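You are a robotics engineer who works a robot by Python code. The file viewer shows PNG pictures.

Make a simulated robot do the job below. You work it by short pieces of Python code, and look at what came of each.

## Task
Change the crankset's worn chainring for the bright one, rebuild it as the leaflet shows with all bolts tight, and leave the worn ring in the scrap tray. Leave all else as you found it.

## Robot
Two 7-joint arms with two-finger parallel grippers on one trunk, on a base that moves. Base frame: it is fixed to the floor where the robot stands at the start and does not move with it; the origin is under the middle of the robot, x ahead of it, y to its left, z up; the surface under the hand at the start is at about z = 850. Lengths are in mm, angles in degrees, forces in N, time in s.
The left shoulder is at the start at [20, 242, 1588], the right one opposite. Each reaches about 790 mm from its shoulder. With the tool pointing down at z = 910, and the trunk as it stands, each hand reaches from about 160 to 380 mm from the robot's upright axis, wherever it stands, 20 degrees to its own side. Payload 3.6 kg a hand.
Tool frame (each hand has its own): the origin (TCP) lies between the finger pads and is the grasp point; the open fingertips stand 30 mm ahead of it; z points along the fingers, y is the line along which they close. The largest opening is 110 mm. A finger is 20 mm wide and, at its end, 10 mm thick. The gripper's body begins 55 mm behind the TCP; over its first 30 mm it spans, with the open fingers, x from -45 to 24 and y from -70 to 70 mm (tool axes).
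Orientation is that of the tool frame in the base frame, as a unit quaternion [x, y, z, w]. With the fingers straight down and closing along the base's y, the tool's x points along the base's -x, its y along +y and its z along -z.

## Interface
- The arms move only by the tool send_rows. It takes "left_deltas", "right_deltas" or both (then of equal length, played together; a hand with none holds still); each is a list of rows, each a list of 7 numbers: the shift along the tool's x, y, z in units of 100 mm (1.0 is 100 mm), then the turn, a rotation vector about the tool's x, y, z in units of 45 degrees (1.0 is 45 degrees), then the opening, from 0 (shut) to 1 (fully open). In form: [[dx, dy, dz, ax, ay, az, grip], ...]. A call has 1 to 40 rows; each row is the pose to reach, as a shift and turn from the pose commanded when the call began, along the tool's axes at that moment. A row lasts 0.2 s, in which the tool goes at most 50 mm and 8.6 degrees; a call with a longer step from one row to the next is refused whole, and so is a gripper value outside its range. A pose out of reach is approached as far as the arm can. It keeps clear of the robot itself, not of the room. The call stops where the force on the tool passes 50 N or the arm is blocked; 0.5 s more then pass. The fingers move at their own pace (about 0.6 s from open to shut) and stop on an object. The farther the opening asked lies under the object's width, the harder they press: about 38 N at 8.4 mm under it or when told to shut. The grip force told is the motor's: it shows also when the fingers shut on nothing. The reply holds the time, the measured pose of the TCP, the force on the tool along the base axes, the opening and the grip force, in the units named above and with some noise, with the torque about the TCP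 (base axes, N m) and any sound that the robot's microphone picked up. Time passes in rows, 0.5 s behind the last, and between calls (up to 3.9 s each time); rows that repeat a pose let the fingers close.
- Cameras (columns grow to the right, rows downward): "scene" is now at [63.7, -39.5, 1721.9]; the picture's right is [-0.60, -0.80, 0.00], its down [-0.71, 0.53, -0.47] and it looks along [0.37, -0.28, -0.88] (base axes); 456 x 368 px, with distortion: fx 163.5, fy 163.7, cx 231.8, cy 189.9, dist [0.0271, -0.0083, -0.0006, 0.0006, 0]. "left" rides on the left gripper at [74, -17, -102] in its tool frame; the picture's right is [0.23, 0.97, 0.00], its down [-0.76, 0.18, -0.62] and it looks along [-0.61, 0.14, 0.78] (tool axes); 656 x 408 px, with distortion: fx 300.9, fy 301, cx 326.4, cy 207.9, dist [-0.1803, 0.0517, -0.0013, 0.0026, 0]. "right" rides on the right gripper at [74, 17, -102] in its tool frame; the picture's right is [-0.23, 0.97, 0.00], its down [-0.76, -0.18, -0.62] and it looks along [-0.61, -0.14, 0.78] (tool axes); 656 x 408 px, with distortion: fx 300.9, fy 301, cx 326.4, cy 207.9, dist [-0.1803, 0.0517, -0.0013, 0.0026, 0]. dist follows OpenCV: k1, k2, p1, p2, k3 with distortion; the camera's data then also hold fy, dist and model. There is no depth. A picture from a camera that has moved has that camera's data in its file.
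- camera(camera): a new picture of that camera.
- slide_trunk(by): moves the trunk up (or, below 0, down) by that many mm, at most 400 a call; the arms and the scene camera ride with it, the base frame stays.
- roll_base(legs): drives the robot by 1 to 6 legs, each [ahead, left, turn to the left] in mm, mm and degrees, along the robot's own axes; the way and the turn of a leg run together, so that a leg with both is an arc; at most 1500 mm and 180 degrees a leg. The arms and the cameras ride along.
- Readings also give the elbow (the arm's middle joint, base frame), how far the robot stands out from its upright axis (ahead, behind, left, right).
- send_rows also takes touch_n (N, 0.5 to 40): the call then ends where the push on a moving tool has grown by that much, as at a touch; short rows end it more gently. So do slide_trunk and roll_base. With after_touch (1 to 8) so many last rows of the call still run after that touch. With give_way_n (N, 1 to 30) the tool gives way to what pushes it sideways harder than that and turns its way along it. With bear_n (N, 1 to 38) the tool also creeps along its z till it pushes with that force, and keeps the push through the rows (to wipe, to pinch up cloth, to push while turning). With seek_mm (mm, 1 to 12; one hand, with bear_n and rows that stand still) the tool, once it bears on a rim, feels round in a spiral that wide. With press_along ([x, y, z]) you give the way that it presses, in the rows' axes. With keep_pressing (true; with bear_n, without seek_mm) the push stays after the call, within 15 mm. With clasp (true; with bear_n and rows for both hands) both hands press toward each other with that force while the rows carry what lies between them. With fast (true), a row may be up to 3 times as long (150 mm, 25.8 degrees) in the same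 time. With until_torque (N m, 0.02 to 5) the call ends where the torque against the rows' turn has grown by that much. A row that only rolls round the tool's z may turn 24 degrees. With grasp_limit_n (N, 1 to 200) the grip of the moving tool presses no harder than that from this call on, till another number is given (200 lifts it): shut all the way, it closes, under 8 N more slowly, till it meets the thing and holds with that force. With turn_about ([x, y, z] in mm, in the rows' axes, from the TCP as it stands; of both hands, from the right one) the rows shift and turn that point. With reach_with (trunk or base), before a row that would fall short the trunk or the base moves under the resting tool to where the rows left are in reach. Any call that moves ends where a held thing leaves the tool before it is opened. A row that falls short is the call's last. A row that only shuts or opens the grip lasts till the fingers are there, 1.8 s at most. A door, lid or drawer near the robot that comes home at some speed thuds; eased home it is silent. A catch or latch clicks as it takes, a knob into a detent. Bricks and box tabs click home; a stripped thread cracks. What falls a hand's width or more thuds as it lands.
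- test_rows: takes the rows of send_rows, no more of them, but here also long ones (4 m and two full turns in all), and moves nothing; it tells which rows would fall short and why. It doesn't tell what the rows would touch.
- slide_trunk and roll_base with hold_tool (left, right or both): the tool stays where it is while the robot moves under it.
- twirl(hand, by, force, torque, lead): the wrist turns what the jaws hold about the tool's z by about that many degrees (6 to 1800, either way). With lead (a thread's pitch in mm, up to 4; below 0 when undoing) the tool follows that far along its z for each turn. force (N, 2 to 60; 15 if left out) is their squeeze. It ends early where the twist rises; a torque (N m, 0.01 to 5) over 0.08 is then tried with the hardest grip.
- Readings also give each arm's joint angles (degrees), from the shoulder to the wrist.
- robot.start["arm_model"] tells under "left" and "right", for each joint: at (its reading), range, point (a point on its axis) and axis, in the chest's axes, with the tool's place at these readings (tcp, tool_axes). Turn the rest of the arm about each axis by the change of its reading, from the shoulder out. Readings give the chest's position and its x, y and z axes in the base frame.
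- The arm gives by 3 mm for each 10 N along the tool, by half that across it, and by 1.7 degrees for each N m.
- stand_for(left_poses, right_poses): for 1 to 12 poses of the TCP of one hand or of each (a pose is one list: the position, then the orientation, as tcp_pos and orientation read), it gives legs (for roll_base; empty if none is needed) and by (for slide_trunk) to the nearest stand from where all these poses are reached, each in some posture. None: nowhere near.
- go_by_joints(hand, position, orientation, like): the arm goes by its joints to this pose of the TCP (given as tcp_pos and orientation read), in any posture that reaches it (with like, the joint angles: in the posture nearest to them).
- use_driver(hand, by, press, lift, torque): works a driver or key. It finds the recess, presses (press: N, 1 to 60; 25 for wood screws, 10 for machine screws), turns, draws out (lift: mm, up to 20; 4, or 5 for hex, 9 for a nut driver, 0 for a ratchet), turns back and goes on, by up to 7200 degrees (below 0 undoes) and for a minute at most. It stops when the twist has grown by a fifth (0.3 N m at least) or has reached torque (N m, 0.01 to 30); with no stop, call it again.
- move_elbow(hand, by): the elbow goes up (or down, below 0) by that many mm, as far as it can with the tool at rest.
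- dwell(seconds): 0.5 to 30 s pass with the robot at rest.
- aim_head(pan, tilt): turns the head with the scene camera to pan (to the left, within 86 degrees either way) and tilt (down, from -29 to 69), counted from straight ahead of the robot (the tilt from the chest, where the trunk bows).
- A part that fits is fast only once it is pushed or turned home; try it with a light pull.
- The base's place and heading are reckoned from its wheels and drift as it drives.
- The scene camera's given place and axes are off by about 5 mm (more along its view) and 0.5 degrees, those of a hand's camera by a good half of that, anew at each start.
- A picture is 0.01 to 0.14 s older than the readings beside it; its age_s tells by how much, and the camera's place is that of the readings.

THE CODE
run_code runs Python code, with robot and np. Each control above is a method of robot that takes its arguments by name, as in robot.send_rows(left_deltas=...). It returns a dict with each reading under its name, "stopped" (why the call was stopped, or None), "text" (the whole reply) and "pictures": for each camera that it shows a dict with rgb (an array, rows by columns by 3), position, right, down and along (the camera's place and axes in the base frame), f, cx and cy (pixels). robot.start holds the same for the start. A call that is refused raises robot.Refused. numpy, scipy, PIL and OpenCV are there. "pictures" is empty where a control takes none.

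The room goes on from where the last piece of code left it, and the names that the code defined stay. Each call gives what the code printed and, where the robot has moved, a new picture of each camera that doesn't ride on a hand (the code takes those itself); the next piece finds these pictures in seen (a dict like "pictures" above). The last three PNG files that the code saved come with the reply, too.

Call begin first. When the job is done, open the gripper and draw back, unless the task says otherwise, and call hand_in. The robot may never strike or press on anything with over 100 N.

Request:
begin()

```text
The code runs in /workdir/runs/start0.
clock: 0.0
left_tcp_pos: [284.5, 21.1, 1043.3]
left_orientation: [0.001, 1.0, 0.0, 0.0]
left_wrist_force: [0.4, -0.1, 0.2]
left_torque: [0.04, 0.03, 0.03]
left_finger_gap: 110.2
left_grasp_force: 0.0
left_joint angles: [4.0, -3.8, -39.4, 81.0, 32.4, -104.5, 72.4]
left_elbow: [64.0, 203.0, 1279.7]
right_tcp_pos: [367.5, -353.9, 1098.1]
right_orientation: [0.0, 1.0, 0.0, 0.001]
right_wrist_force: [-0.6, 0.2, 0.5]
right_torque: [-0.02, -0.01, -0.02]
right_finger_gap: 110.0
right_grasp_force: 0.0
right_joint angles: [8.5, 1.7, 18.7, 88.0, 138.6, 118.9, 120.9]
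right_elbow: [92.9, -258.4, 1284.6]
trunk travel left (down, up): [-701.0, 62.0]
robot x, y, heading: [-3.6, 1.9, 0.0]
stands out: [426.0, 274.0, 303.0, 423.0]
chest position: [1.6, -0.1, 1588.0]
chest axes: [[1.0, 0.0, -0.0013], [0.0, 1.0, 0.0001], [0.0013, -0.0001, 1.0]]
head pan, tilt: [-36.7, 62.2]
at 0 s; pictures: scene
```

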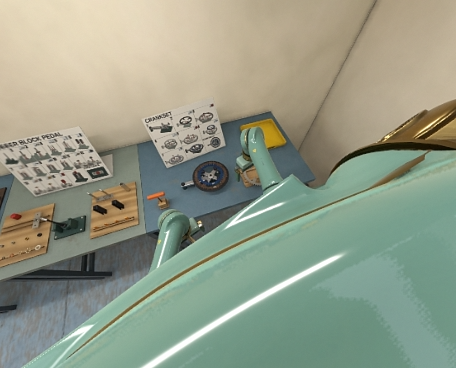

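```python
from PIL import Image
import json
print(robot.start.keys())
print({k:v for k,v in robot.start.items() if k not in ('pictures','text')})
def save(p,name,scale=1):
    im=Image.fromarray(p['rgb'])
    if scale!=1: im=im.resize((int(im.width*scale),int(im.height*scale)),Image.LANCZOS)
    im.save(name)
for c,s in (('scene',3),('left',2),('right',2)):
    r=robot.camera(camera=c)
    p=r['pictures'][c]
    print({k:v for k,v in p.items() if k!='rgb'})
    save(p,c+'.png',s)
```

```text
dict_keys(['stopped', 'text', 'clock', 'left_tcp_pos', 'left_orientation', 'left_wrist_force', 'left_torque', 'left_finger_gap', 'left_grasp_force', 'left_joint angles', 'left_elbow', 'right_tcp_pos', 'right_orientation', 'right_wrist_force', 'right_torque', 'right_finger_gap', 'right_grasp_force', 'right_joint angles', 'right_elbow', 'trunk travel left (down, up)', 'robot x, y, heading', 'stands out', 'chest position', 'chest axes', 'head pan, tilt', 'pictures', 'arm_model'])
{'stopped': None, 'clock': 0.0, 'left_tcp_pos': [284.5, 21.1, 1043.3], 'left_orientation': [0.001, 1.0, 0.0, 0.0], 'left_wrist_force': [0.4, -0.1, 0.2], 'left_torque': [0.04, 0.03, 0.03], 'left_finger_gap': 110.2, 'left_grasp_force': 0.0, 'left_joint angles': [4.0, -3.8, -39.4, 81.0, 32.4, -104.5, 72.4], 'left_elbow': [64.0, 203.0, 1279.7], 'right_tcp_pos': [367.5, -353.9, 1098.1], 'right_orientation': [0.0, 1.0, 0.0, 0.001], 'right_wrist_force': [-0.6, 0.2, 0.5], 'right_torque': [-0.02, -0.01, -0.02], 'right_finger_gap': 110.0, 'right_grasp_force': 0.0, 'right_joint angles': [8.5, 1.7, 18.7, 88.0, 138.6, 118.9, 120.9], 'right_elbow': [92.9, -258.4, 1284.6], 'trunk travel left (down, up)': [-701.0, 62.0], 'robot x, y, heading': [-3.6, 1.9, 0.0], 'stands out': [426.0, 274.0, 303.0, 423.0], 'chest position': [1.6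, -0.1, 1588.0], 'chest axes': [[1.0, 0.0, -0.0013], [0.0, 1.0, 0.0001], [0.0013, -0.0001, 1.0]], 'head pan, tilt': [-36.7, 62.2], 'arm_model': {'left': {'at': [3.96, -3.84, -39.36, 81.0, 32.37, -104.53, 72.42], 'range': [[-66.0, 170.0], [-23.0, 147.0], [-147.0, 147.0], [2.0, 144.0], [-164.0, 164.0], [-164.0, 164.0], [-172.0, 172.0]], 'point': [[19.6, 173.9, 0.2], [19.6, 241.9, 0.2], [26.1, 235.6, -92.9], [63.6, 202.5, -307.5], [133.0, 144.9, -342.2], [283.7, 20.4, -354.2], [283.8, 20.4, -409.2]], 'axis': [[0.0, -1.0, 0.0001], [0.9976, 0.0, 0.0693], [-0.0691, 0.0671, 0.9953], [-0.6362, -0.7714, 0.0079], [-0.7697, 0.6355, 0.0609], [-0.8262, -0.2615, 0.499], [-0.0014, 0.0, 1.0]], 'slides': [False, False, False, False, False, False, False], 'tcp': [284.0, 20.4, -544.2], 'tool_axes': [[-1.0, -0.0001, -0.0014], [-0.0001, 1.0, 0.0], [0.0014, 0.0, -1.0]]}, 'right': {'at': [8.46, 1.67, 18.66, 87.95, 138.61, 118.89, 120.89], 'range': [[-66.0, 170.0], [-23.0, 147.0], [-147.0, 147.0], [2.0, 144.0], [-164.0, 164.0], [-164.0, 164.0], [-172.0, 172.0]], 'point': [[19.6, -173.5, 0.3], [19.6, -241.5, 0.3], [33.4, -244.3, -92.3], [92.9, -260.0, -303.8], [182.8, -290.1, -322.3], [367.0, -352.9, -300.1], [367.1, -352.9, -355.1]], 'axis': [[0.0, -1.0, 0.0001], [-0.9891, 0.0, -0.1474], [0.1473, -0.0293, -0.9887], [-0.3206, -0.947, -0.0197], [0.9404, -0.3207, 0.1135], [0.7437, 0.4446, -0.4991], [0.0014, 0.0, -1.0]], 'slides': [False, False, False, False, False, False, False], 'tcp': [367.3, -352.9, -490.1], 'tool_axes': [[-1.0, -0.0002, -0.0014], [-0.0002, 1.0, 0.0], [0.0014, 0.0, -1.0]]}}}
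{'position': array([  63.7,  -39.5, 1721.9]), 'right': array([-5.977e-01, -8.017e-01,  1.000e-04]), 'down': array([-0.7092,  0.5287, -0.4663]), 'along': array([ 0.3738, -0.2788, -0.8846]), 'f': 163.5, 'cx': 231.8, 'cy': 189.9, 'fy': 163.7, 'dist': array([ 0.0271, -0.0083, -0.0006,  0.0006,  0.    ]), 'model': 'radial', 'age_s': 0.042}
{'position': array([ 211.4,    3.5, 1146. ]), 'right': array([-0.2279,  0.9737,  0.0018]), 'down': array([0.7616, 0.1771, 0.6233]), 'along': array([ 0.6066,  0.1434, -0.7819]), 'f': 300.9, 'cx': 326.4, 'cy': 207.9, 'fy': 301.0, 'dist': array([-0.1803,  0.0517, -0.0013,  0.0026,  0.    ]), 'model': 'radial', 'age_s': 0.052}
{'position': array([ 295.2, -335.7, 1199.2]), 'right': array([2.268e-01, 9.739e-01, 3.000e-04]), 'down': array([ 0.7614, -0.1775,  0.6235]), 'along': array([ 0.6074, -0.1412, -0.7818]), 'f': 300.9, 'cx': 326.4, 'cy': 207.9, 'fy': 301.0, 'dist': array([-0.1803,  0.0517, -0.0013,  0.0026,  0.    ]), 'model': 'radial', 'age_s': 0.044}
at 0 s; pictures: scene.png, left.png, right.png
```

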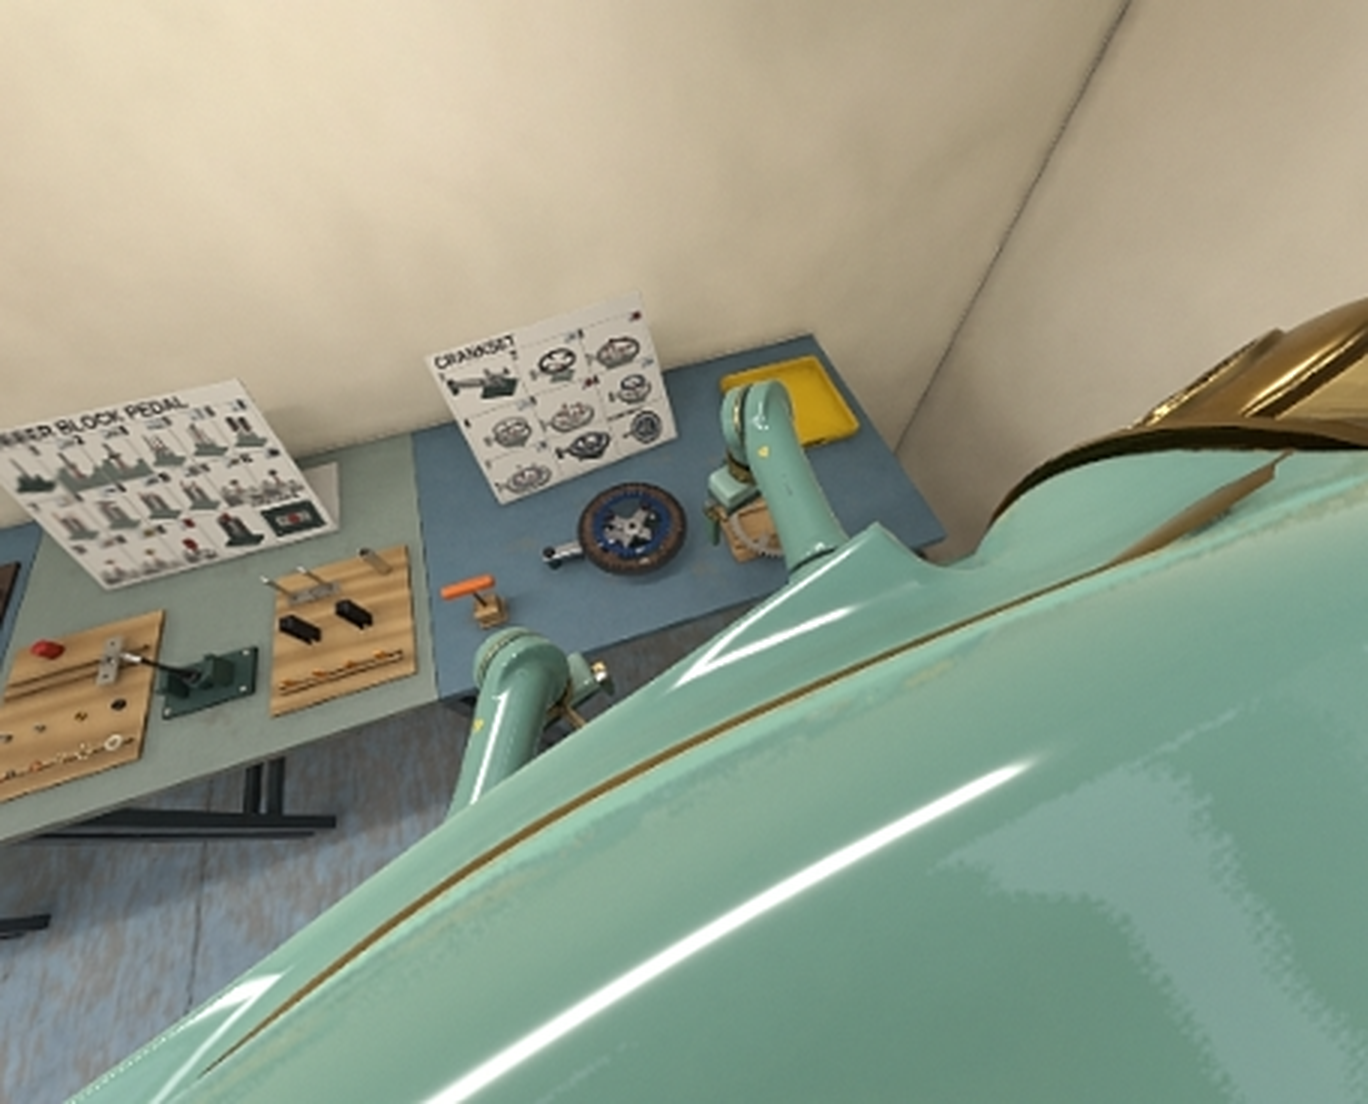

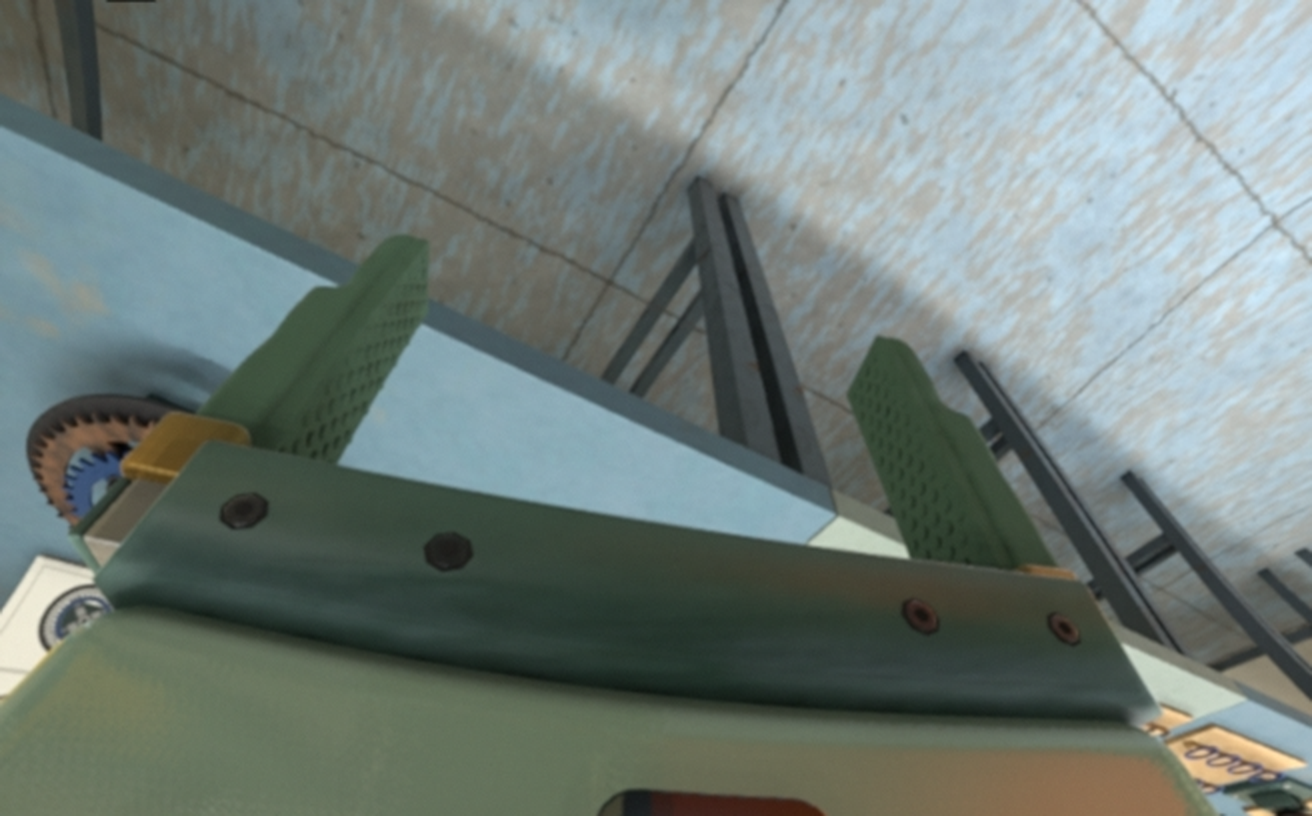

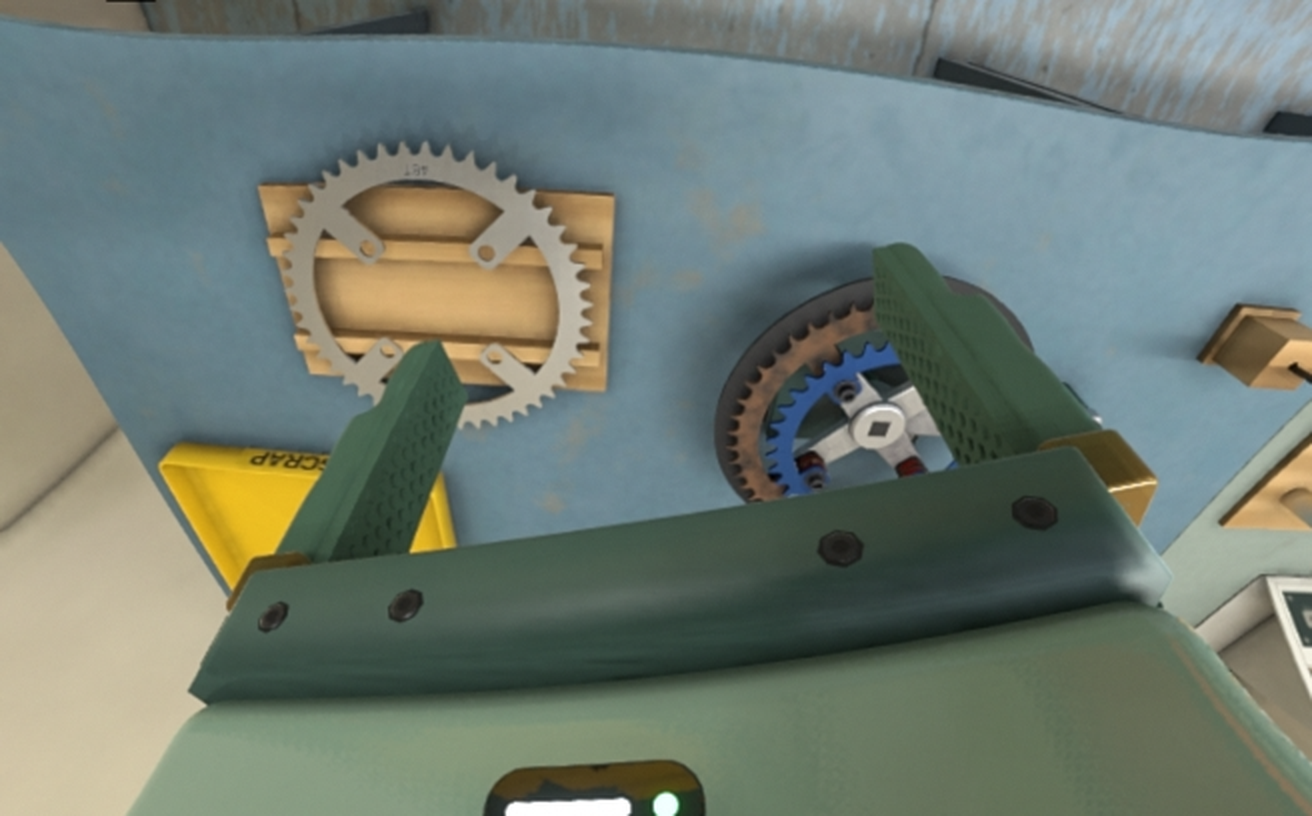

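```python
import cv2
from scipy.spatial.transform import Rotation as Rot, Slerp
np.set_printoptions(precision=2,suppress=True,linewidth=160)
def KD(p):
    return np.array([[p['f'],0,p['cx']],[0,p.get('fy',p['f']),p['cy']],[0,0,1.]]), np.array(p['dist'],float)
def RC(p):
    R=np.array([p['right'],p['down'],p['along']],float)
    U,S,Vt=np.linalg.svd(R); return U@Vt
def ray(p,uv):
    K,D=KD(p)
    n=cv2.undistortPointsIter(np.array([[uv]],float),K,D,None,None,(cv2.TERM_CRITERIA_COUNT|cv2.TERM_CRITERIA_EPS,100,1e-9))[0,0]
    d=RC(p).T@np.array([n[0],n[1],1.]); return d/np.linalg.norm(d)
def onz(p,uv,z):
    d=ray(p,uv); o=np.array(p['position'],float); return o+d*(z-o[2])/d[2]
def proj(p,X):
    K,D=KD(p); X=np.atleast_2d(np.array(X,float))
    Xc=(X-np.array(p['position']))@RC(p).T
    x=Xc[:,0]/Xc[:,2]; y=Xc[:,1]/Xc[:,2]; r2=x*x+y*y
    k=1+D[0]*r2+D[1]*r2*r2+D[4]*r2**3
    xd=x*k+2*D[2]*x*y+D[3]*(r2+2*x*x); yd=y*k+D[2]*(r2+2*y*y)+2*D[3]*x*y
    return np.stack([K[0,0]*xd+K[0,2],K[1,1]*yd+K[1,2]],1)
def tri(obs):
    A=np.zeros((3,3));b=np.zeros(3)
    for p,uv in obs:
        d=ray(p,uv);M=np.eye(3)-np.outer(d,d);A+=M;b+=M@np.array(p['position'])
    X=np.linalg.solve(A,b)
    return X,[float(np.linalg.norm(proj(p,X)[0]-np.array(uv))) for p,uv in obs]
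ps=robot.camera(camera='scene')['pictures']['scene']
pr=robot.camera(camera='right')['pictures']['right']
for n,uv in dict(crank=(632,527),key=(488,612),leafBL=(502,503),leafBR=(677,437),trayA=(720,378),trayB=(815,355),trayC=(860,428),edge1=(440,700),edge2=(945,540),back=(810,333),back2=(412,433)).items():
    print(n,onz(ps,np.array(uv)/3,850))
print(tri([(ps,(632/3,527/3)),(pr,(879/2,428/2))]))
for n,uv in dict(ring=(435,285),key=(1260,345),e1=(200,35),e2=(1200,130),tray=(165,455)).items():
    print(n,onz(pr,np.array(uv)/2,850))
```

```text
crank [ 593.22 -267.94  850.  ]
key [596.1   58.84 850.  ]
leafBL [811.23 -77.03 850.  ]
leafBR [ 738.53 -489.03  850.  ]
trayA [ 831.63 -689.19  850.  ]
trayB [ 749.97 -937.03  850.  ]
trayC [ 502.44 -849.86  850.  ]
edge1 [492.86 198.62 850.  ]
edge2 [ 180.11 -767.66  850.  ]
back [ 820.61 -984.69  850.  ]
back2 [1114.79    0.47  850.  ]
(array([ 553.89, -251.12,  917.36]), [0.2579977690854556, 1.2024490501281222])
ring [ 428.22 -512.46  850.  ]
key [606.08  78.7  850.  ]
e1 [ 250.07 -581.57  850.  ]
e2 [427.4 -29.2 850. ]
tray [ 511.27 -837.54  850.  ]
at 0 s; pictures: none, as the robot has not moved
```

```python
S={}
def upd(r):
    for k,v in r.items():
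        if k not in ('pictures',): S[k]=v
    return r
upd(robot.start)
def pose(h):
    return np.array(S[h+'_tcp_pos'],float), Rot.from_quat(S[h+'_orientation'])
def Rdown(yaw):
    # fingers straight down, yaw about base z (0: tool x = -base x, camera on the robot's side)
    return Rot.from_euler('z',yaw,degrees=True)*Rot.from_quat([0,1,0,0])
def P7(p,R): return [float(x) for x in p]+[float(x) for x in R.as_quat()]
n_=np.array([0.951,-0.308,0]); t_=np.array([0.308,0.951,0])
C0=np.array([554,-251,917.])
for poses in (
  dict(right_poses=[P7(C0+[0,0,20],Rdown(-18)),P7(C0+[0,0,200],Rdown(-18)),P7([428,-512,900],Rdown(-18))],left_poses=[P7(C0+[0,0,20],Rdown(-18)),P7(C0+[0,0,200],Rdown(-18)),P7([600,70,950],Rdown(-18))]),
  dict(right_poses=[P7(C0+[0,0,20],Rdown(-18))]),
):
    try:
        r=robot.stand_for(**poses); print(r['text'])
    except Exception as e: print(e)
r=robot.aim_head(pan=-18,tilt=45); upd(r); print(r['text'])
```

```text
legs: [[150.0, -225.0, 0.0]]
by: -300.0
legs: [[75.0, 0.0, 0.0]]
by: -300.0
clock: 1.2
left_tcp_pos: [284.5, 21.1, 1043.3]
left_orientation: [0.001, 1.0, 0.0, 0.0]
left_wrist_force: [-0.2, 0.3, -0.2]
left_torque: [-0.01, 0.04, 0.02]
left_finger_gap: 110.2
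left_grasp_force: 0.0
left_joint angles: [4.0, -3.8, -39.4, 81.0, 32.4, -104.5, 72.4]
left_elbow: [64.0, 203.0, 1279.7]
right_tcp_pos: [367.5, -354.0, 1098.0]
right_orientation: [0.0, 1.0, 0.0, 0.001]
right_wrist_force: [-0.1, -0.7, -0.1]
right_torque: [-0.01, 0.0, -0.01]
right_finger_gap: 110.0
right_grasp_force: 0.1
right_joint angles: [8.5, 1.7, 18.7, 88.0, 138.6, 118.9, 120.9]
right_elbow: [92.9, -258.4, 1284.6]
trunk travel left (down, up): [-701.0, 62.0]
robot x, y, heading: [-3.6, 1.9, 0.0]
stands out: [426.0, 274.0, 303.0, 423.0]
chest position: [1.6, -0.1, 1588.0]
chest axes: [[1.0, 0.0, -0.0013], [0.0, 1.0, 0.0001], [0.0013, -0.0001, 1.0]]
head pan, tilt: [-18.1, 45.1]
at 1 s; pictures: scene
```

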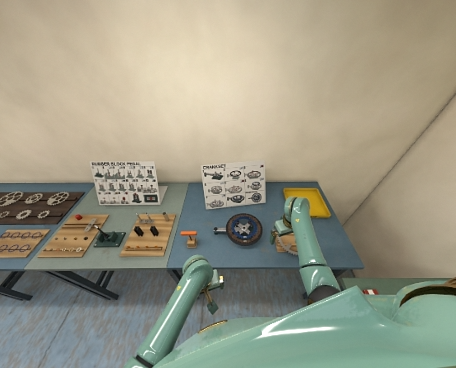

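```python
GR={'left':1.0,'right':1.0}
def rows_to(h,p,R,g=None,step=40,astep=7.5,hold=0,n=None,p0R0=None,g0=None):
    p0,R0=p0R0 or pose(h)
    g=GR[h] if g is None else g
    d=R0.inv().apply(np.array(p,float)-p0); rv=(R0.inv()*R).as_rotvec(degrees=True)
    N=n or max(1,int(np.ceil(max(np.linalg.norm(d)/step,np.linalg.norm(rv)/astep))))
    rows=[list(d*i/N/100)+list(rv*i/N/45)+[g] for i in range(1,N+1)]
    rows+= [rows[-1]]*hold
    return [[float(x) for x in r] for r in rows]
def brief(h):
    p,R=pose(h)
    return f"{h}: p={p} zax={R.apply([0,0,1]).round(3).tolist()} yaw={yaw_of(R):.1f} F={S[h+'_wrist_force']} T={S[h+'_torque']} gap={S[h+'_finger_gap']} gf={S[h+'_grasp_force']} stop={S['stopped']}"
def yaw_of(R):
    x=R.apply([-1,0,0]); return np.degrees(np.arctan2(x[1],x[0]))
KNOWN=('clock','left_','right_','trunk travel','robot x','stands out','chest ','head pan')
def extra(r):
    return ' | '.join(l for l in r['text'].split('\n') if not l.startswith(KNOWN))
def move(h,p=None,R=None,g=None,step=40,astep=7.5,hold=0,quiet=False,n=None,**kw):
    p0,R0=pose(h)
    p=p0 if p is None else np.array(p,float); R=R0 if R is None else R
    if g is not None: GR[h]=g
    rows=rows_to(h,p,R,g,step,astep,hold,n)
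    while len(rows)>40:
        # split
        f=0.5; pm=p0+(p-p0)*f; Rm=R0*Rot.from_rotvec((R0.inv()*R).as_rotvec()*f)
        r=move(h,pm,Rm,g,step,astep,0,True,**kw)
        if r['stopped']: print('STOP',brief(h),extra(r)); return r
        p0,R0=pose(h); rows=rows_to(h,p,R,g,step,astep,hold)
    r=upd(robot.send_rows(**{h+'_deltas':rows},**kw))
    if not quiet or r['stopped']: print(brief(h),extra(r))
    return r
def test(h,p,R):
    rows=rows_to(h,p,R,n=4)
    r=robot.test_rows(**{h+'_deltas':rows}); return r['text']
PICS={}
def cam(c,name=None,scale=2,flip=None,crop=None):
    p=robot.camera(camera=c)['pictures'][c]
    if name:
        PICS[name]=p
        show(p,name,scale,crop)
    return p
def show(p,name,scale=2,crop=None):
    im=Image.fromarray(p['rgb'])
    if crop: im=im.crop(crop)
    im=im.resize((int(im.width*scale),int(im.height*scale)),Image.BICUBIC)
    im.save(name+'.png')
move('left',[290,100,1180]); move('right',[330,-300,1180])
r=upd(robot.roll_base(legs=[[0,0,-18],[100,-70,0]])); print(r['text'])
r=upd(robot.aim_head(pan=0,tilt=55))
cam('scene','scene',3)
```

```text
left: p=[ 289.    97.9 1179.4] zax=[0.0, -0.004, -1.0] yaw=0.1 F=[0.1, 0.2, -0.9] T=[0.01, 0.03, 0.01] gap=110.2 gf=0.1 stop=None left joints allow a turn about the tool's z of: [280.0, 0.0]
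right: p=[ 328.9 -299.3 1180.4] zax=[0.004, -0.002, -1.0] yaw=0.1 F=[0.4, 0.3, 0.2] T=[-0.03, 0.0, -0.04] gap=110.0 gf=0.0 stop=None right joints allow a turn about the tool's z of: [50.0, -320.0]
clock: 6.6
left_tcp_pos: [377.4, -94.4, 1178.9]
left_orientation: [0.157, 0.988, 0.0, -0.001]
left_wrist_force: [0.5, 1.2, 0.2]
left_torque: [0.01, 0.0, -0.01]
left_finger_gap: 110.2
left_grasp_force: 0.1
left_joint angles: [-1.5, -3.3, -25.4, 114.5, 59.9, -152.4, 87.5]
left_elbow: [175.1, 92.2, 1275.2]
right_tcp_pos: [290.1, -487.3, 1179.2]
right_orientation: [0.158, 0.988, 0.001, -0.001]
right_wrist_force: [-0.1, -0.1, -0.7]
right_torque: [-0.02, 0.02, -0.02]
right_finger_gap: 110.0
right_grasp_force: 0.1
right_joint angles: [0.9, 8.2, 4.9, 112.6, 126.2, 151.0, 115.9]
right_elbow: [33.2, -389.2, 1279.6]
trunk travel left (down, up): [-701.0, 62.0]
robot x, y, heading: [72.2, -100.1, -18.4]
stands out: [387.0, 315.0, 298.0, 371.0]
chest position: [72.3, -100.2, 1587.9]
chest axes: [[0.9503, -0.3114, -0.0021], [0.3114, 0.9503, 0.0007], [0.0018, -0.0013, 1.0]]
head pan, tilt: [-18.0, 45.0]
at 8 s; pictures: scene, scene.png
```

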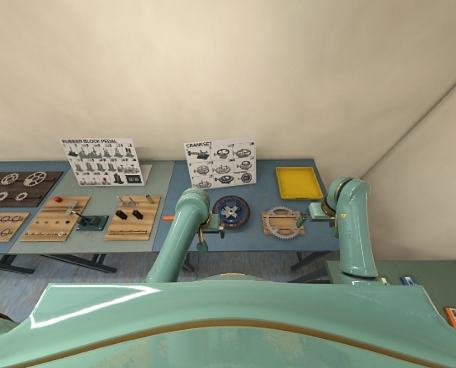

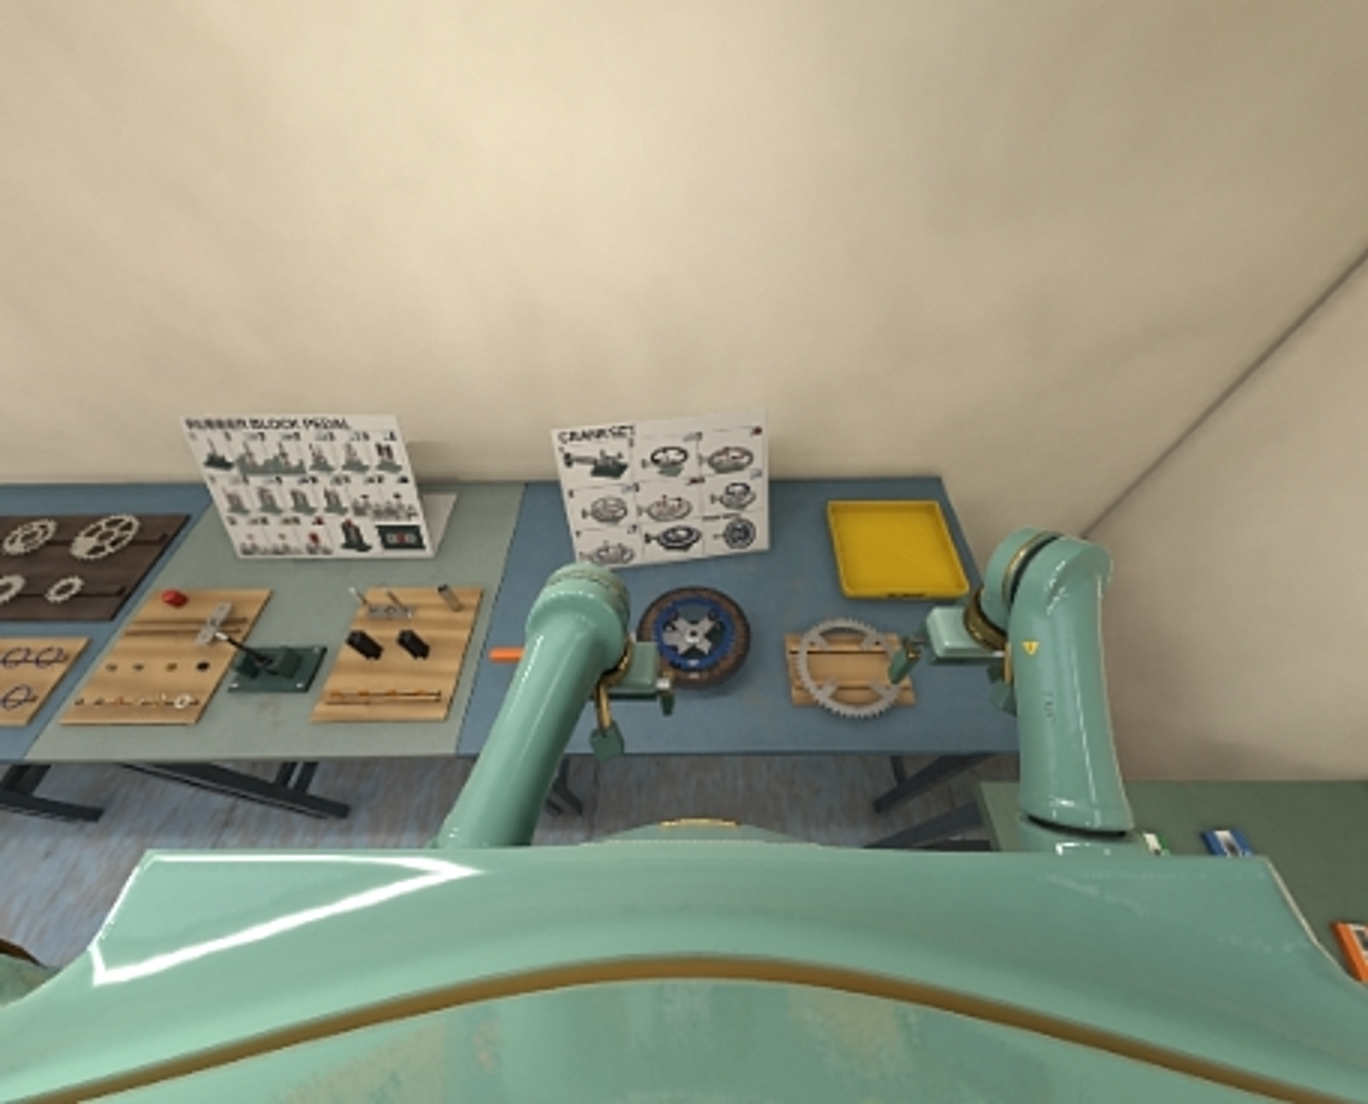

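```python
p2=PICS['scene']
for n,a,b in (('TL',(426,357),(552,430)),('TR',(640,291),(766,409)),('BR',(677,437),(770,549))):
    print(n,tri([(ps,np.array(a)/3),(p2,np.array(b)/3)]))
CAMT={'left':np.array([74,-17,-102.]),'right':np.array([74,17,-102.])}
def Rpitch(yaw,pitch):
    # pitch>0: fingers swing forward from straight down
    return Rot.from_euler('z',yaw,degrees=True)*Rot.from_euler('y',-pitch,degrees=True)*Rot.from_quat([0,1,0,0])
R=Rpitch(-10,40)
print(R.apply([0,0,1]))
camp=np.array([790,-290,980])-300*np.array([0.88*0.985,-0.88*0.17,-0.47])
tp=camp-R.apply(CAMT['right']); print(camp,tp)
print(test('right',tp,R))
```

```text
TL (array([ 956.73, -100.63, 1112.75]), [0.26140890506066355, 0.21700984845625398])
TR (array([ 885.42, -513.19, 1114.67]), [0.3575143449285024, 0.34087884130913726])
BR (array([ 766.17, -508.94,  813.01]), [0.1749075086300977, 0.18202141389142915])
[ 0.63 -0.11 -0.77]
[ 529.96 -245.12 1121.  ] [ 647.4  -283.09 1090.43]
right hand would fall short: row 3, 4 (row 3: the arm would meet the robot's body; short by 19.0 mm and 2.0 degrees; the last pose is in reach with the trunk moved by -150.0 mm; with reach_with the robot looks for a place from which the rows are in reach)
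at 8 s; pictures: scene
```

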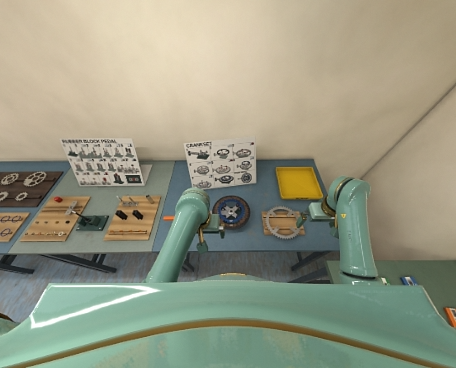

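```python
def B(u,v,z): return u*n_+v*t_+np.array([0,0,z])
move('left',B(430,230,1180),Rdown(-18))
move('right',B(450,-330,1180),Rdown(-18))
r=upd(robot.slide_trunk(by=-200,hold_tool='both')); print(r['text'])
R=Rpitch(-10,40)
camp=np.array([840,-292,975])-320*np.array([0.88*0.985,-0.88*0.17,-0.47])
tp=camp-R.apply(CAMT['right']); print(camp,tp)
print(test('right',tp,R))
```

```text
left: p=[ 477.9   85.8 1176.5] zax=[0.0, 0.0, -1.0] yaw=-18.2 F=[-0.2, 0.6, -0.6] T=[0.0, 0.0, -0.01] gap=110.2 gf=0.1 stop=None left joints allow a turn about the tool's z of: [240.0, -90.0]
right: p=[ 325.9 -452.2 1179.7] zax=[-0.002, 0.002, -1.0] yaw=-18.2 F=[-0.7, 0.4, 0.4] T=[-0.03, 0.01, -0.01] gap=110.0 gf=0.0 stop=None right joints allow a turn about the tool's z of: [30.0, -330.0]
clock: 13.0
left_tcp_pos: [478.3, 85.5, 1176.7]
left_orientation: [0.157, 0.988, 0.0, 0.0]
left_wrist_force: [-0.1, 0.1, -0.2]
left_torque: [0.02, 0.0, 0.02]
left_finger_gap: 110.2
left_grasp_force: 0.1
left_joint angles: [17.0, 46.0, -18.0, 125.7, 122.6, -155.9, 108.2]
left_elbow: [320.7, 303.5, 1257.2]
right_tcp_pos: [326.1, -451.9, 1180.0]
right_orientation: [0.158, 0.988, 0.0, 0.0]
right_wrist_force: [0.9, 1.1, 0.5]
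right_torque: [0.03, 0.05, 0.01]
right_finger_gap: 110.0
right_grasp_force: 0.0
right_joint angles: [26.4, 39.6, -27.4, 122.0, 159.3, 164.0, 152.0]
right_elbow: [86.6, -554.5, 1251.0]
right hand out of reach, approached as far as the arm can: row 1
trunk travel left (down, up): [-574.0, 189.0]
robot x, y, heading: [72.1, -99.9, -18.4]
stands out: [409.0, 315.0, 538.0, 507.0]
chest position: [75.0, -98.2, 1462.8]
chest axes: [[0.9502, -0.3114, -0.0103], [0.3114, 0.9503, 0.0], [0.0098, -0.0032, 0.9999]]
head pan, tilt: [0.0, 54.9]
[ 562.62 -244.13 1125.4 ] [ 680.07 -282.1  1094.83]
right hand would fall short: row 4 (row 4: the arm would meet the robot's body; short by 65.0 mm and 6.0 degrees; another posture of the arm reaches the last pose; with reach_with the robot looks for a place from which the rows are in reach)
at 13 s; pictures: scene
```

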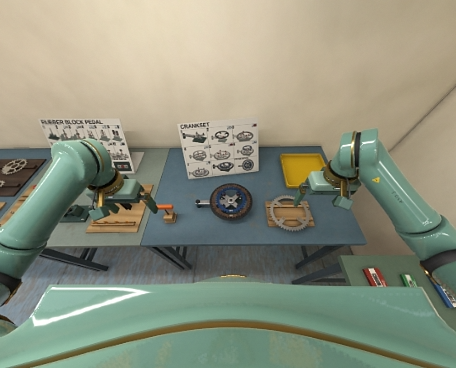

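```python
from scipy.optimize import least_squares
AM=robot.start['arm_model']
def chest():
    return np.array(S['chest position'],float), np.array(S['chest axes'],float).T
def fk(h,q,ch=None,pts=False):
    m=AM[h]; R=np.eye(3); t=np.zeros(3); P=[]
    for i in range(7):
        a=np.array(m['axis'][i]); a=a/np.linalg.norm(a); pt=np.array(m['point'][i])
        P.append(R@pt+t)
        Ri=Rot.from_rotvec(a*np.radians(q[i]-m['at'][i])).as_matrix()
        t=R@(pt-Ri@pt)+t; R=R@Ri
    cp,cR=ch or chest()
    p=cp+cR@(R@np.array(m['tcp'])+t); Rt=cR@R@np.array(m['tool_axes']).T
    if pts: return p,Rot.from_matrix(Rt),[cp+cR@x for x in P]
    return p,Rot.from_matrix(Rt)
for h in ('left','right'):
    p,R_=fk(h,S[h+'_joint angles']); print(p,R_.as_quat(),pose(h)[0])
def ik(h,p,R,q0,ch=None,w=0.02,margin=2):
    rg=np.array(AM[h]['range']); lo=rg[:,0]+margin; hi=rg[:,1]-margin
    q0=np.clip(np.array(q0,float),lo+1e-3,hi-1e-3)
    def f(q):
        pp,RR=fk(h,q,ch); return np.r_[pp-p,3*(RR*R.inv()).as_rotvec(degrees=True),w*(q-q0)]
    s=least_squares(f,q0,bounds=(lo,hi)); return s.x,np.linalg.norm(s.fun[:6])
print(ik('right',tp,R,S['right_joint angles']))
for q0 in ([30,20,0,80,-30,100,-60],[30,20,0,80,30,-100,60],[30,20,0,80,130,100,120],[30,20,0,80,-130,-100,-120]):
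    print(ik('right',tp,R,q0))
for pit in (20,30,40):
    print(pit,test('right',B(600,-150,1150),Rpitch(-10,pit)))
```

```text
[ 478.23   87.51 1176.7 ] [ 0.16  0.99 -0.   -0.  ] [ 478.3   85.5 1176.7]
[ 327.11 -450.6  1180.69] [0.16 0.99 0.   0.  ] [ 326.1 -451.9 1180. ]
(array([ 44.2 , -21.  ,  -5.24,  43.57, 151.37,  58.9 , 170.  ]), np.float64(21.733323556256167))
(array([ 48.32, -21.  , -12.94,  34.93,  -3.16, -55.99,  37.08]), np.float64(0.05409913369585937))
(array([ 50.39, -16.03, -30.11,  34.95,   9.95, -57.43,  45.07]), np.float64(0.03558615267519646))
(array([ 44.2 , -21.  ,  -5.24,  43.55, 151.38,  58.89, 170.  ]), np.float64(21.733298386701478))
(array([  63.12,   -7.29,  -80.1 ,   34.91, -162.  ,   52.8 , -142.37]), np.float64(0.03580194262536262))
20 every row is in reach
30 every row is in reach
40 every row is in reach
at 13 s; pictures: scene
```

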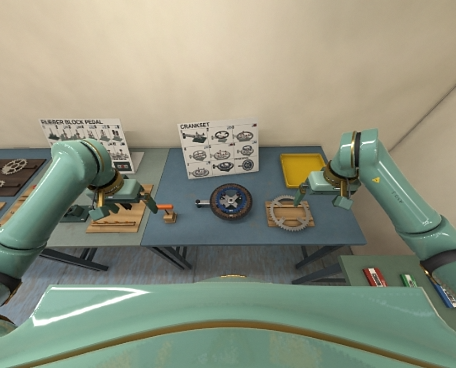

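```python
R=Rpitch(-22,42)
camp=np.array([840,-292,975])-330*np.array([0.88*0.985,-0.88*0.17,-0.47])
tp=camp-R.apply(CAMT['left']); print(camp,tp)
t=test('left',tp,R); print(t)
if 'every' in t:
    move('left',tp,R,hold=1)
    p=cam('left'); PICS['leaf1']=p
    Image.fromarray(p['rgb']).rotate(180).resize((1968,1224),Image.BICUBIC).save('leaf1.png')
```

```text
[ 553.96 -242.63 1130.1 ] [ 674.59 -273.04 1103.81]
every row is in reach
left: p=[ 677.1 -271.8 1103.6] zax=[0.623, -0.248, -0.742] yaw=-22.1 F=[-0.4, 0.4, -0.4] T=[0.0, 0.03, -0.02] gap=110.2 gf=0.1 stop=None left joints allow a turn about the tool's z of: [270.0, -130.0]
at 16 s; pictures: scene, leaf1.png
```

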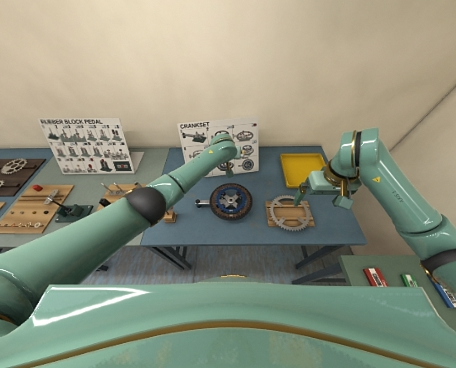

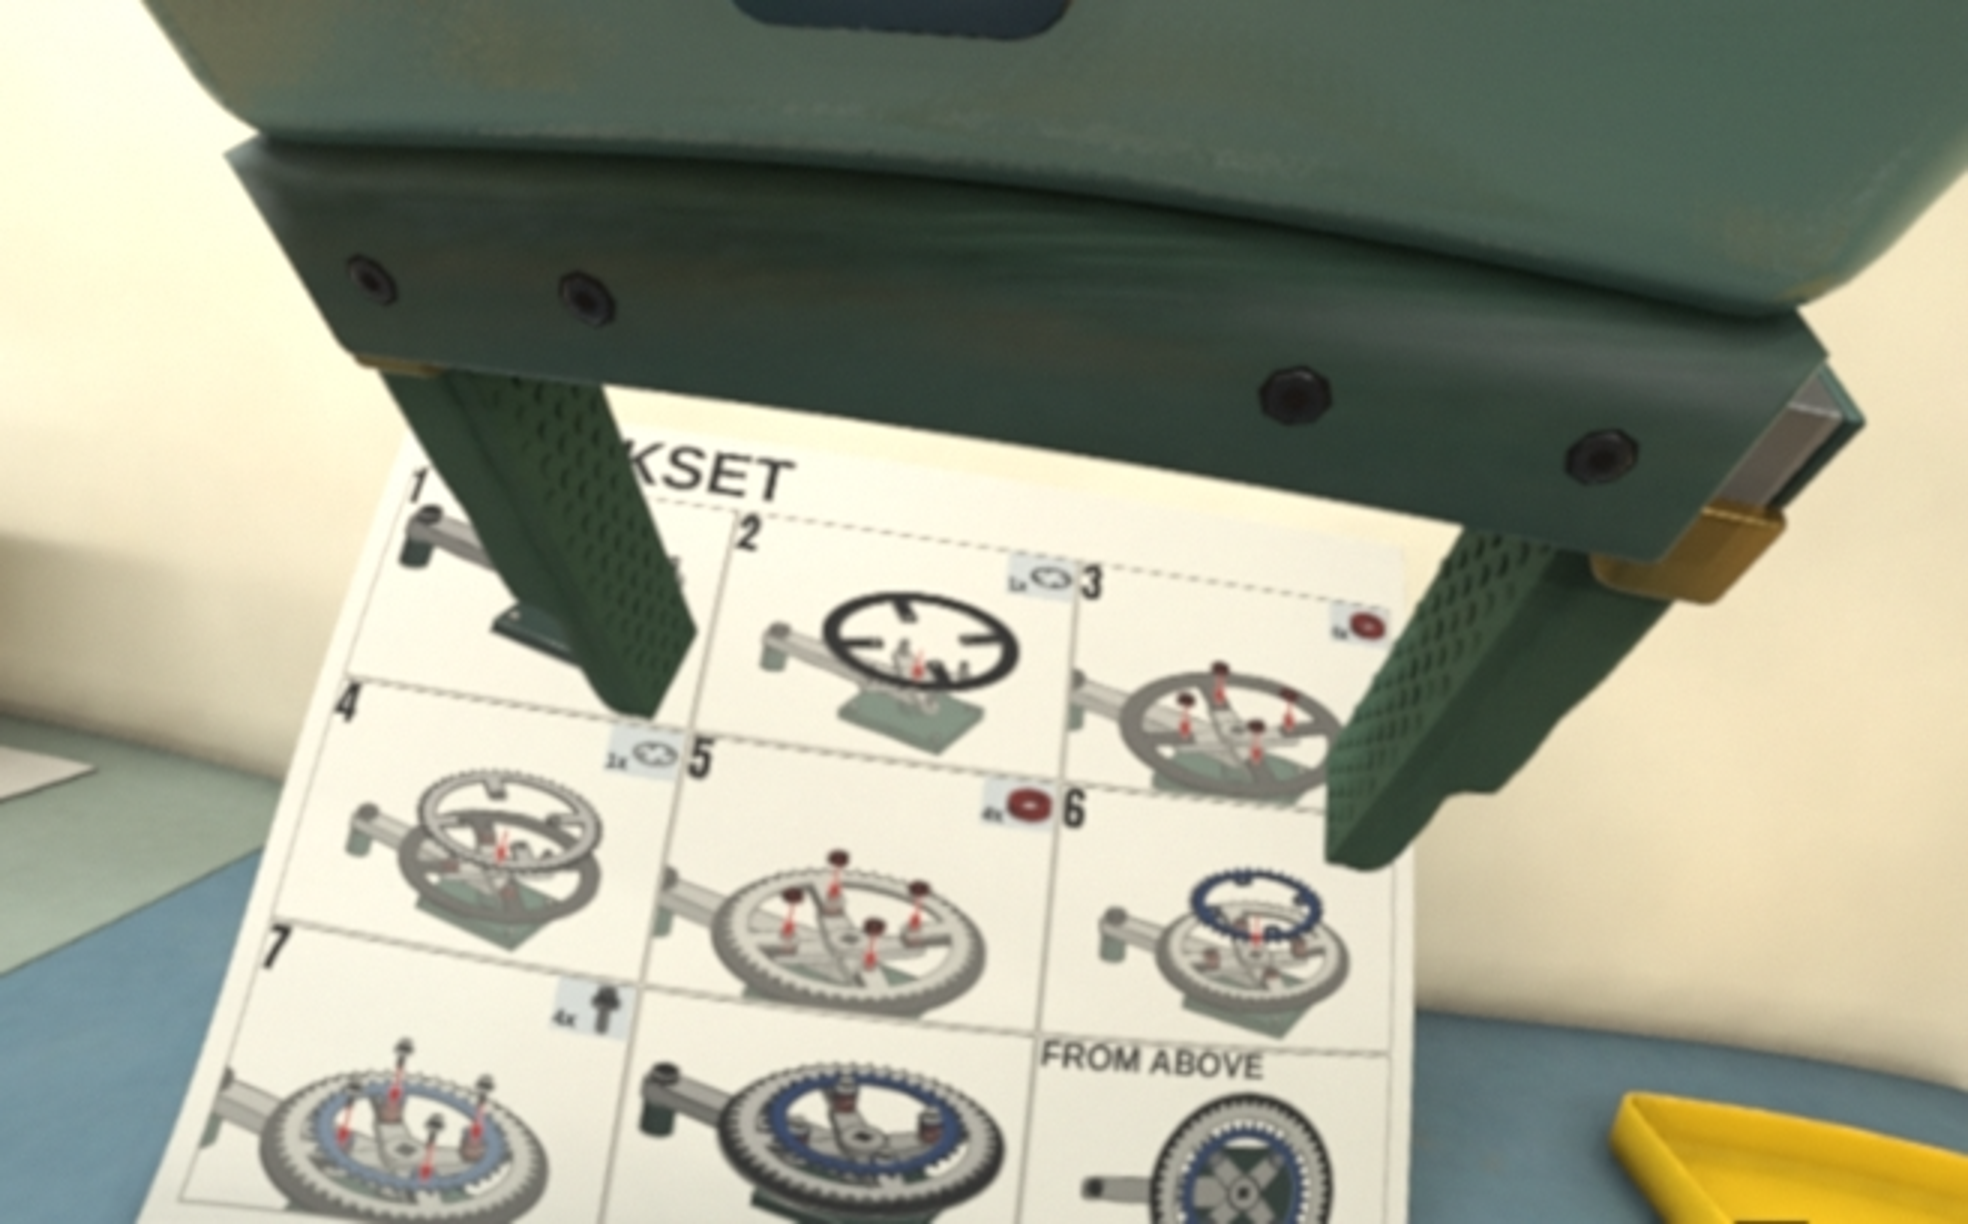

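```python
def rectify(p,O,ex,ey,W,H,res):
    xs=np.arange(0,W,res); ys=np.arange(0,H,res)
    X=O+xs[None,:,None]*ex+ys[:,None,None]*ey
    uv=proj(p,X.reshape(-1,3)).reshape(len(ys),len(xs),2).astype(np.float32)
    return cv2.remap(p['rgb'],uv[...,0],uv[...,1],cv2.INTER_CUBIC)
pL=PICS['leaf1']
def un(uv,s=3): return np.array([656-uv[0]/s-0.5,408-uv[1]/s-0.5])
print(tri([(pL,un((1402,548))),(p2,np.array((766,409))/3)]))
print(tri([(pL,un((418,400))),(p2,np.array((552,430))/3)]))
R=Rpitch(-22,38)
camp=np.array([815,-340,920])-250*np.array([0.85*0.985,-0.85*0.17,-0.52])
tp=camp-R.apply(CAMT['left']); print(camp,tp)
t=test('left',tp,R); print(t)
```

```text
(array([ 892.83, -512.16, 1112.37]), [2.0386350282338, 0.4526973786864448])
(array([ 945.42,  -95.12, 1118.39]), [5.289991484567345, 1.0916498577238318])
[ 605.69 -303.88 1050.  ] [ 724.35 -333.48 1015.18]
left hand would fall short: row 2, 3, 4 (row 2: the arm is stretched; short by 18.0 mm and 1.0 degrees; the last pose is in reach with the trunk moved by -300.0 mm; with reach_with the robot looks for a place from which the rows are in reach)
at 16 s; pictures: scene
```

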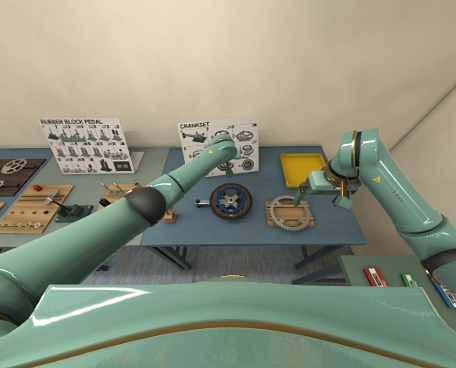

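```python
move('left',B(560,150,1150),Rdown(-18))
t=test('right',B(400,-380,1150),Rpitch(90,15)); print(t)
move('right',B(400,-380,1150),Rpitch(90,15),hold=1)
p=cam('right'); PICS['body']=p
Image.fromarray(p['rgb']).rotate(180).resize((1312,816),Image.BICUBIC).save('body.png')
```

```text
left: p=[ 575.4  -30.7 1149.8] zax=[-0.002, 0.002, -1.0] yaw=-17.8 F=[-0.6, 0.7, -0.4] T=[-0.02, 0.0, 0.01] gap=110.2 gf=0.1 stop=None left joints allow a turn about the tool's z of: [270.0, -80.0]
right hand would fall short: row 4 (row 4: joint 5, 6 at its end (1 is at the shoulder); short by 3.0 mm and 3.0 degrees; another posture of the arm reaches the last pose; with reach_with the robot looks for a place from which the rows are in reach)
right: p=[ 266.2 -481.5 1149.4] zax=[0.01, 0.247, -0.969] yaw=86.5 F=[0.2, -0.2, 0.3] T=[0.03, 0.0, -0.02] gap=110.0 gf=0.0 stop=None right hand out of reach, approached as far as the arm can: row 15 (row 15: joint 5, 6 at its end (1 is at the shoulder); short by 3.0 mm and 4.0 degrees) | right joints allow a turn about the tool's z of: [140.0, -200.0]
at 22 s; pictures: scene, body.png
```

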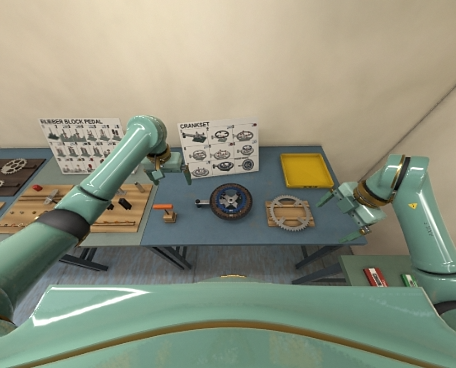

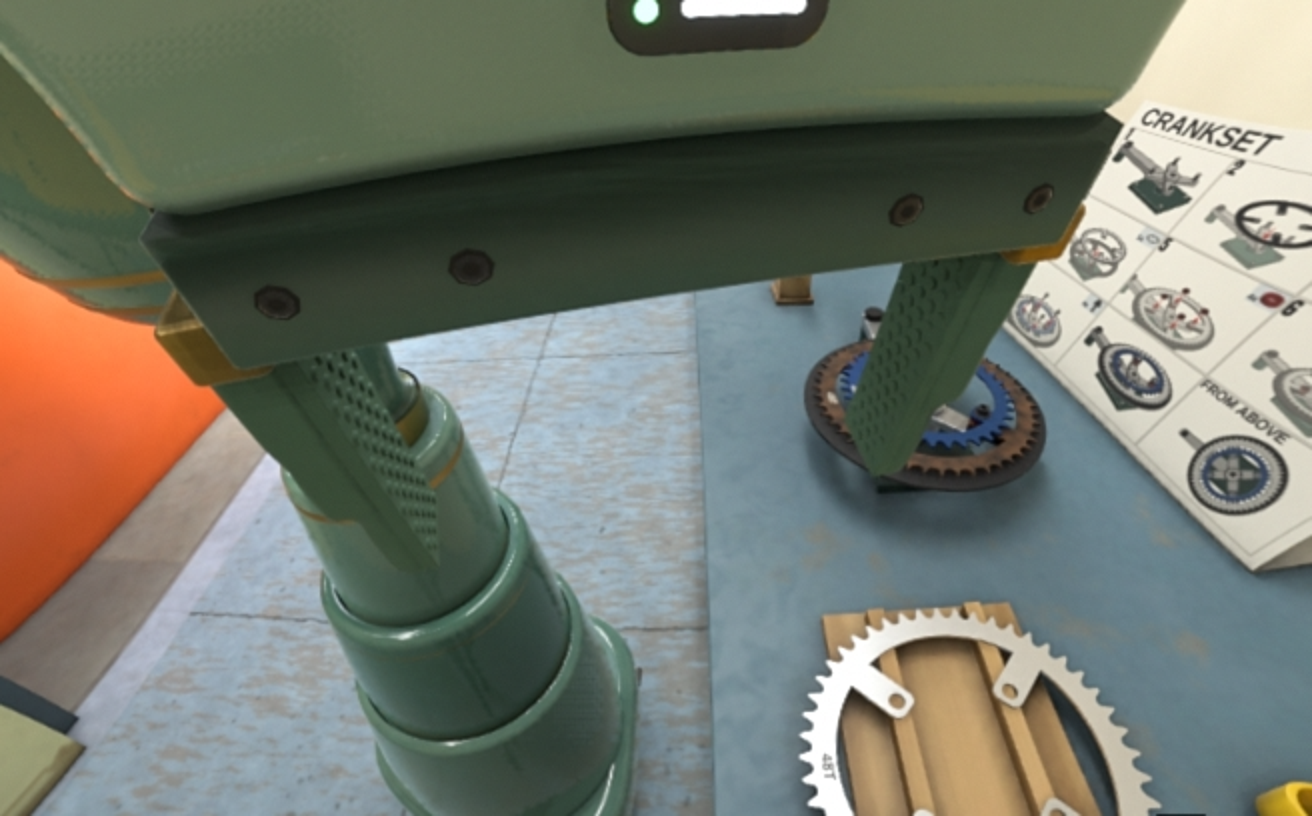

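```python
move('right',B(500,-350,1150),Rdown(20))
move('left',B(500,200,1200),Rdown(-18))
r=upd(robot.roll_base(legs=[[90,0,0]],touch_n=10)); print(extra(r),S['robot x, y, heading'],S['stopped'])
move('right',B(620,-350,1130),Rdown(20)); move('left',B(620,200,1150),Rdown(-18))
r=upd(robot.slide_trunk(by=-80,hold_tool='both')); print(r['text'])
```

```text
right: p=[ 366.5 -486.  1150. ] zax=[-0.001, 0.008, -1.0] yaw=19.9 F=[0.5, 0.8, 0.6] T=[-0.03, 0.03, 0.01] gap=110.0 gf=0.1 stop=None right joints allow a turn about the tool's z of: [70.0, -280.0]
left: p=[ 539.5   35.3 1201.2] zax=[0.0, 0.0, -1.0] yaw=-17.8 F=[0.4, 0.1, -0.8] T=[0.02, -0.03, 0.02] gap=110.2 gf=0.0 stop=None left joints allow a turn about the tool's z of: [280.0, -80.0]
 [153.5, -123.4, -17.7] None
right: p=[ 481.7 -524.3 1130. ] zax=[-0.0, 0.002, -1.0] yaw=19.7 F=[-0.5, 0.3, -0.6] T=[0.02, -0.04, 0.01] gap=110.0 gf=0.1 stop=None right joints allow a turn about the tool's z of: [80.0, -280.0]
left: p=[ 652.3   -2.6 1149.9] zax=[-0.001, -0.004, -1.0] yaw=-18.3 F=[0.0, 1.0, -0.9] T=[-0.01, 0.02, -0.02] gap=110.2 gf=0.1 stop=None left joints allow a turn about the tool's z of: [270.0, -80.0]
clock: 32.5
left_tcp_pos: [652.3, -2.2, 1150.3]
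left_orientation: [0.159, 0.987, -0.002, 0.0]
left_wrist_force: [0.5, 0.1, 0.2]
left_torque: [-0.01, 0.01, -0.01]
left_finger_gap: 110.2
left_grasp_force: 0.1
left_joint angles: [52.1, 45.1, -44.4, 106.4, 123.6, -143.4, 102.3]
left_elbow: [505.0, 232.8, 1249.5]
right_tcp_pos: [482.9, -523.8, 1130.5]
right_orientation: [-0.171, 0.985, 0.0, 0.0]
right_wrist_force: [0.9, 0.5, -0.2]
right_torque: [-0.02, 0.01, 0.0]
right_finger_gap: 110.0
right_grasp_force: 0.0
right_joint angles: [40.7, 37.4, -29.4, 105.8, 160.5, 164.0, 105.7]
right_elbow: [226.1, -590.1, 1203.0]
trunk travel left (down, up): [-494.0, 269.0]
robot x, y, heading: [153.4, -123.3, -17.7]
stands out: [491.0, 320.0, 527.0, 498.0]
chest position: [166.0, -127.4, 1383.6]
chest axes: [[0.9505, -0.3093, -0.0292], [0.3094, 0.9509, 0.0], [0.0277, -0.009, 0.9996]]
head pan, tilt: [0.0, 54.9]
at 32 s; pictures: scene
```

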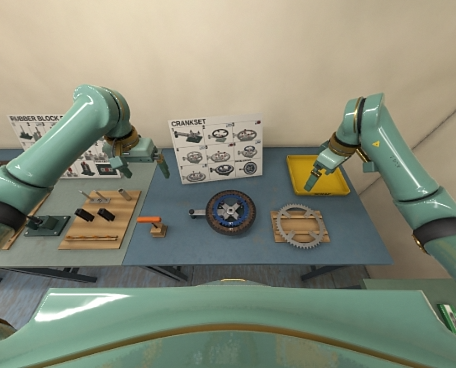

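```python
R=Rpitch(0,36)
camp=np.array([800,-385,900])-235*np.array([0.85*0.985,-0.85*0.17,-0.52])
tp=camp-R.apply(CAMT['right']); print(camp,tp)
mid=tp+[-60,-40,100]
t=test('right',tp,R); print(t); print(test('right',mid,R))
```

```text
[ 603.25 -351.04 1022.2 ] [ 723.07 -368.04  983.18]
every row is in reach
every row is in reach
at 32 s; pictures: scene
```

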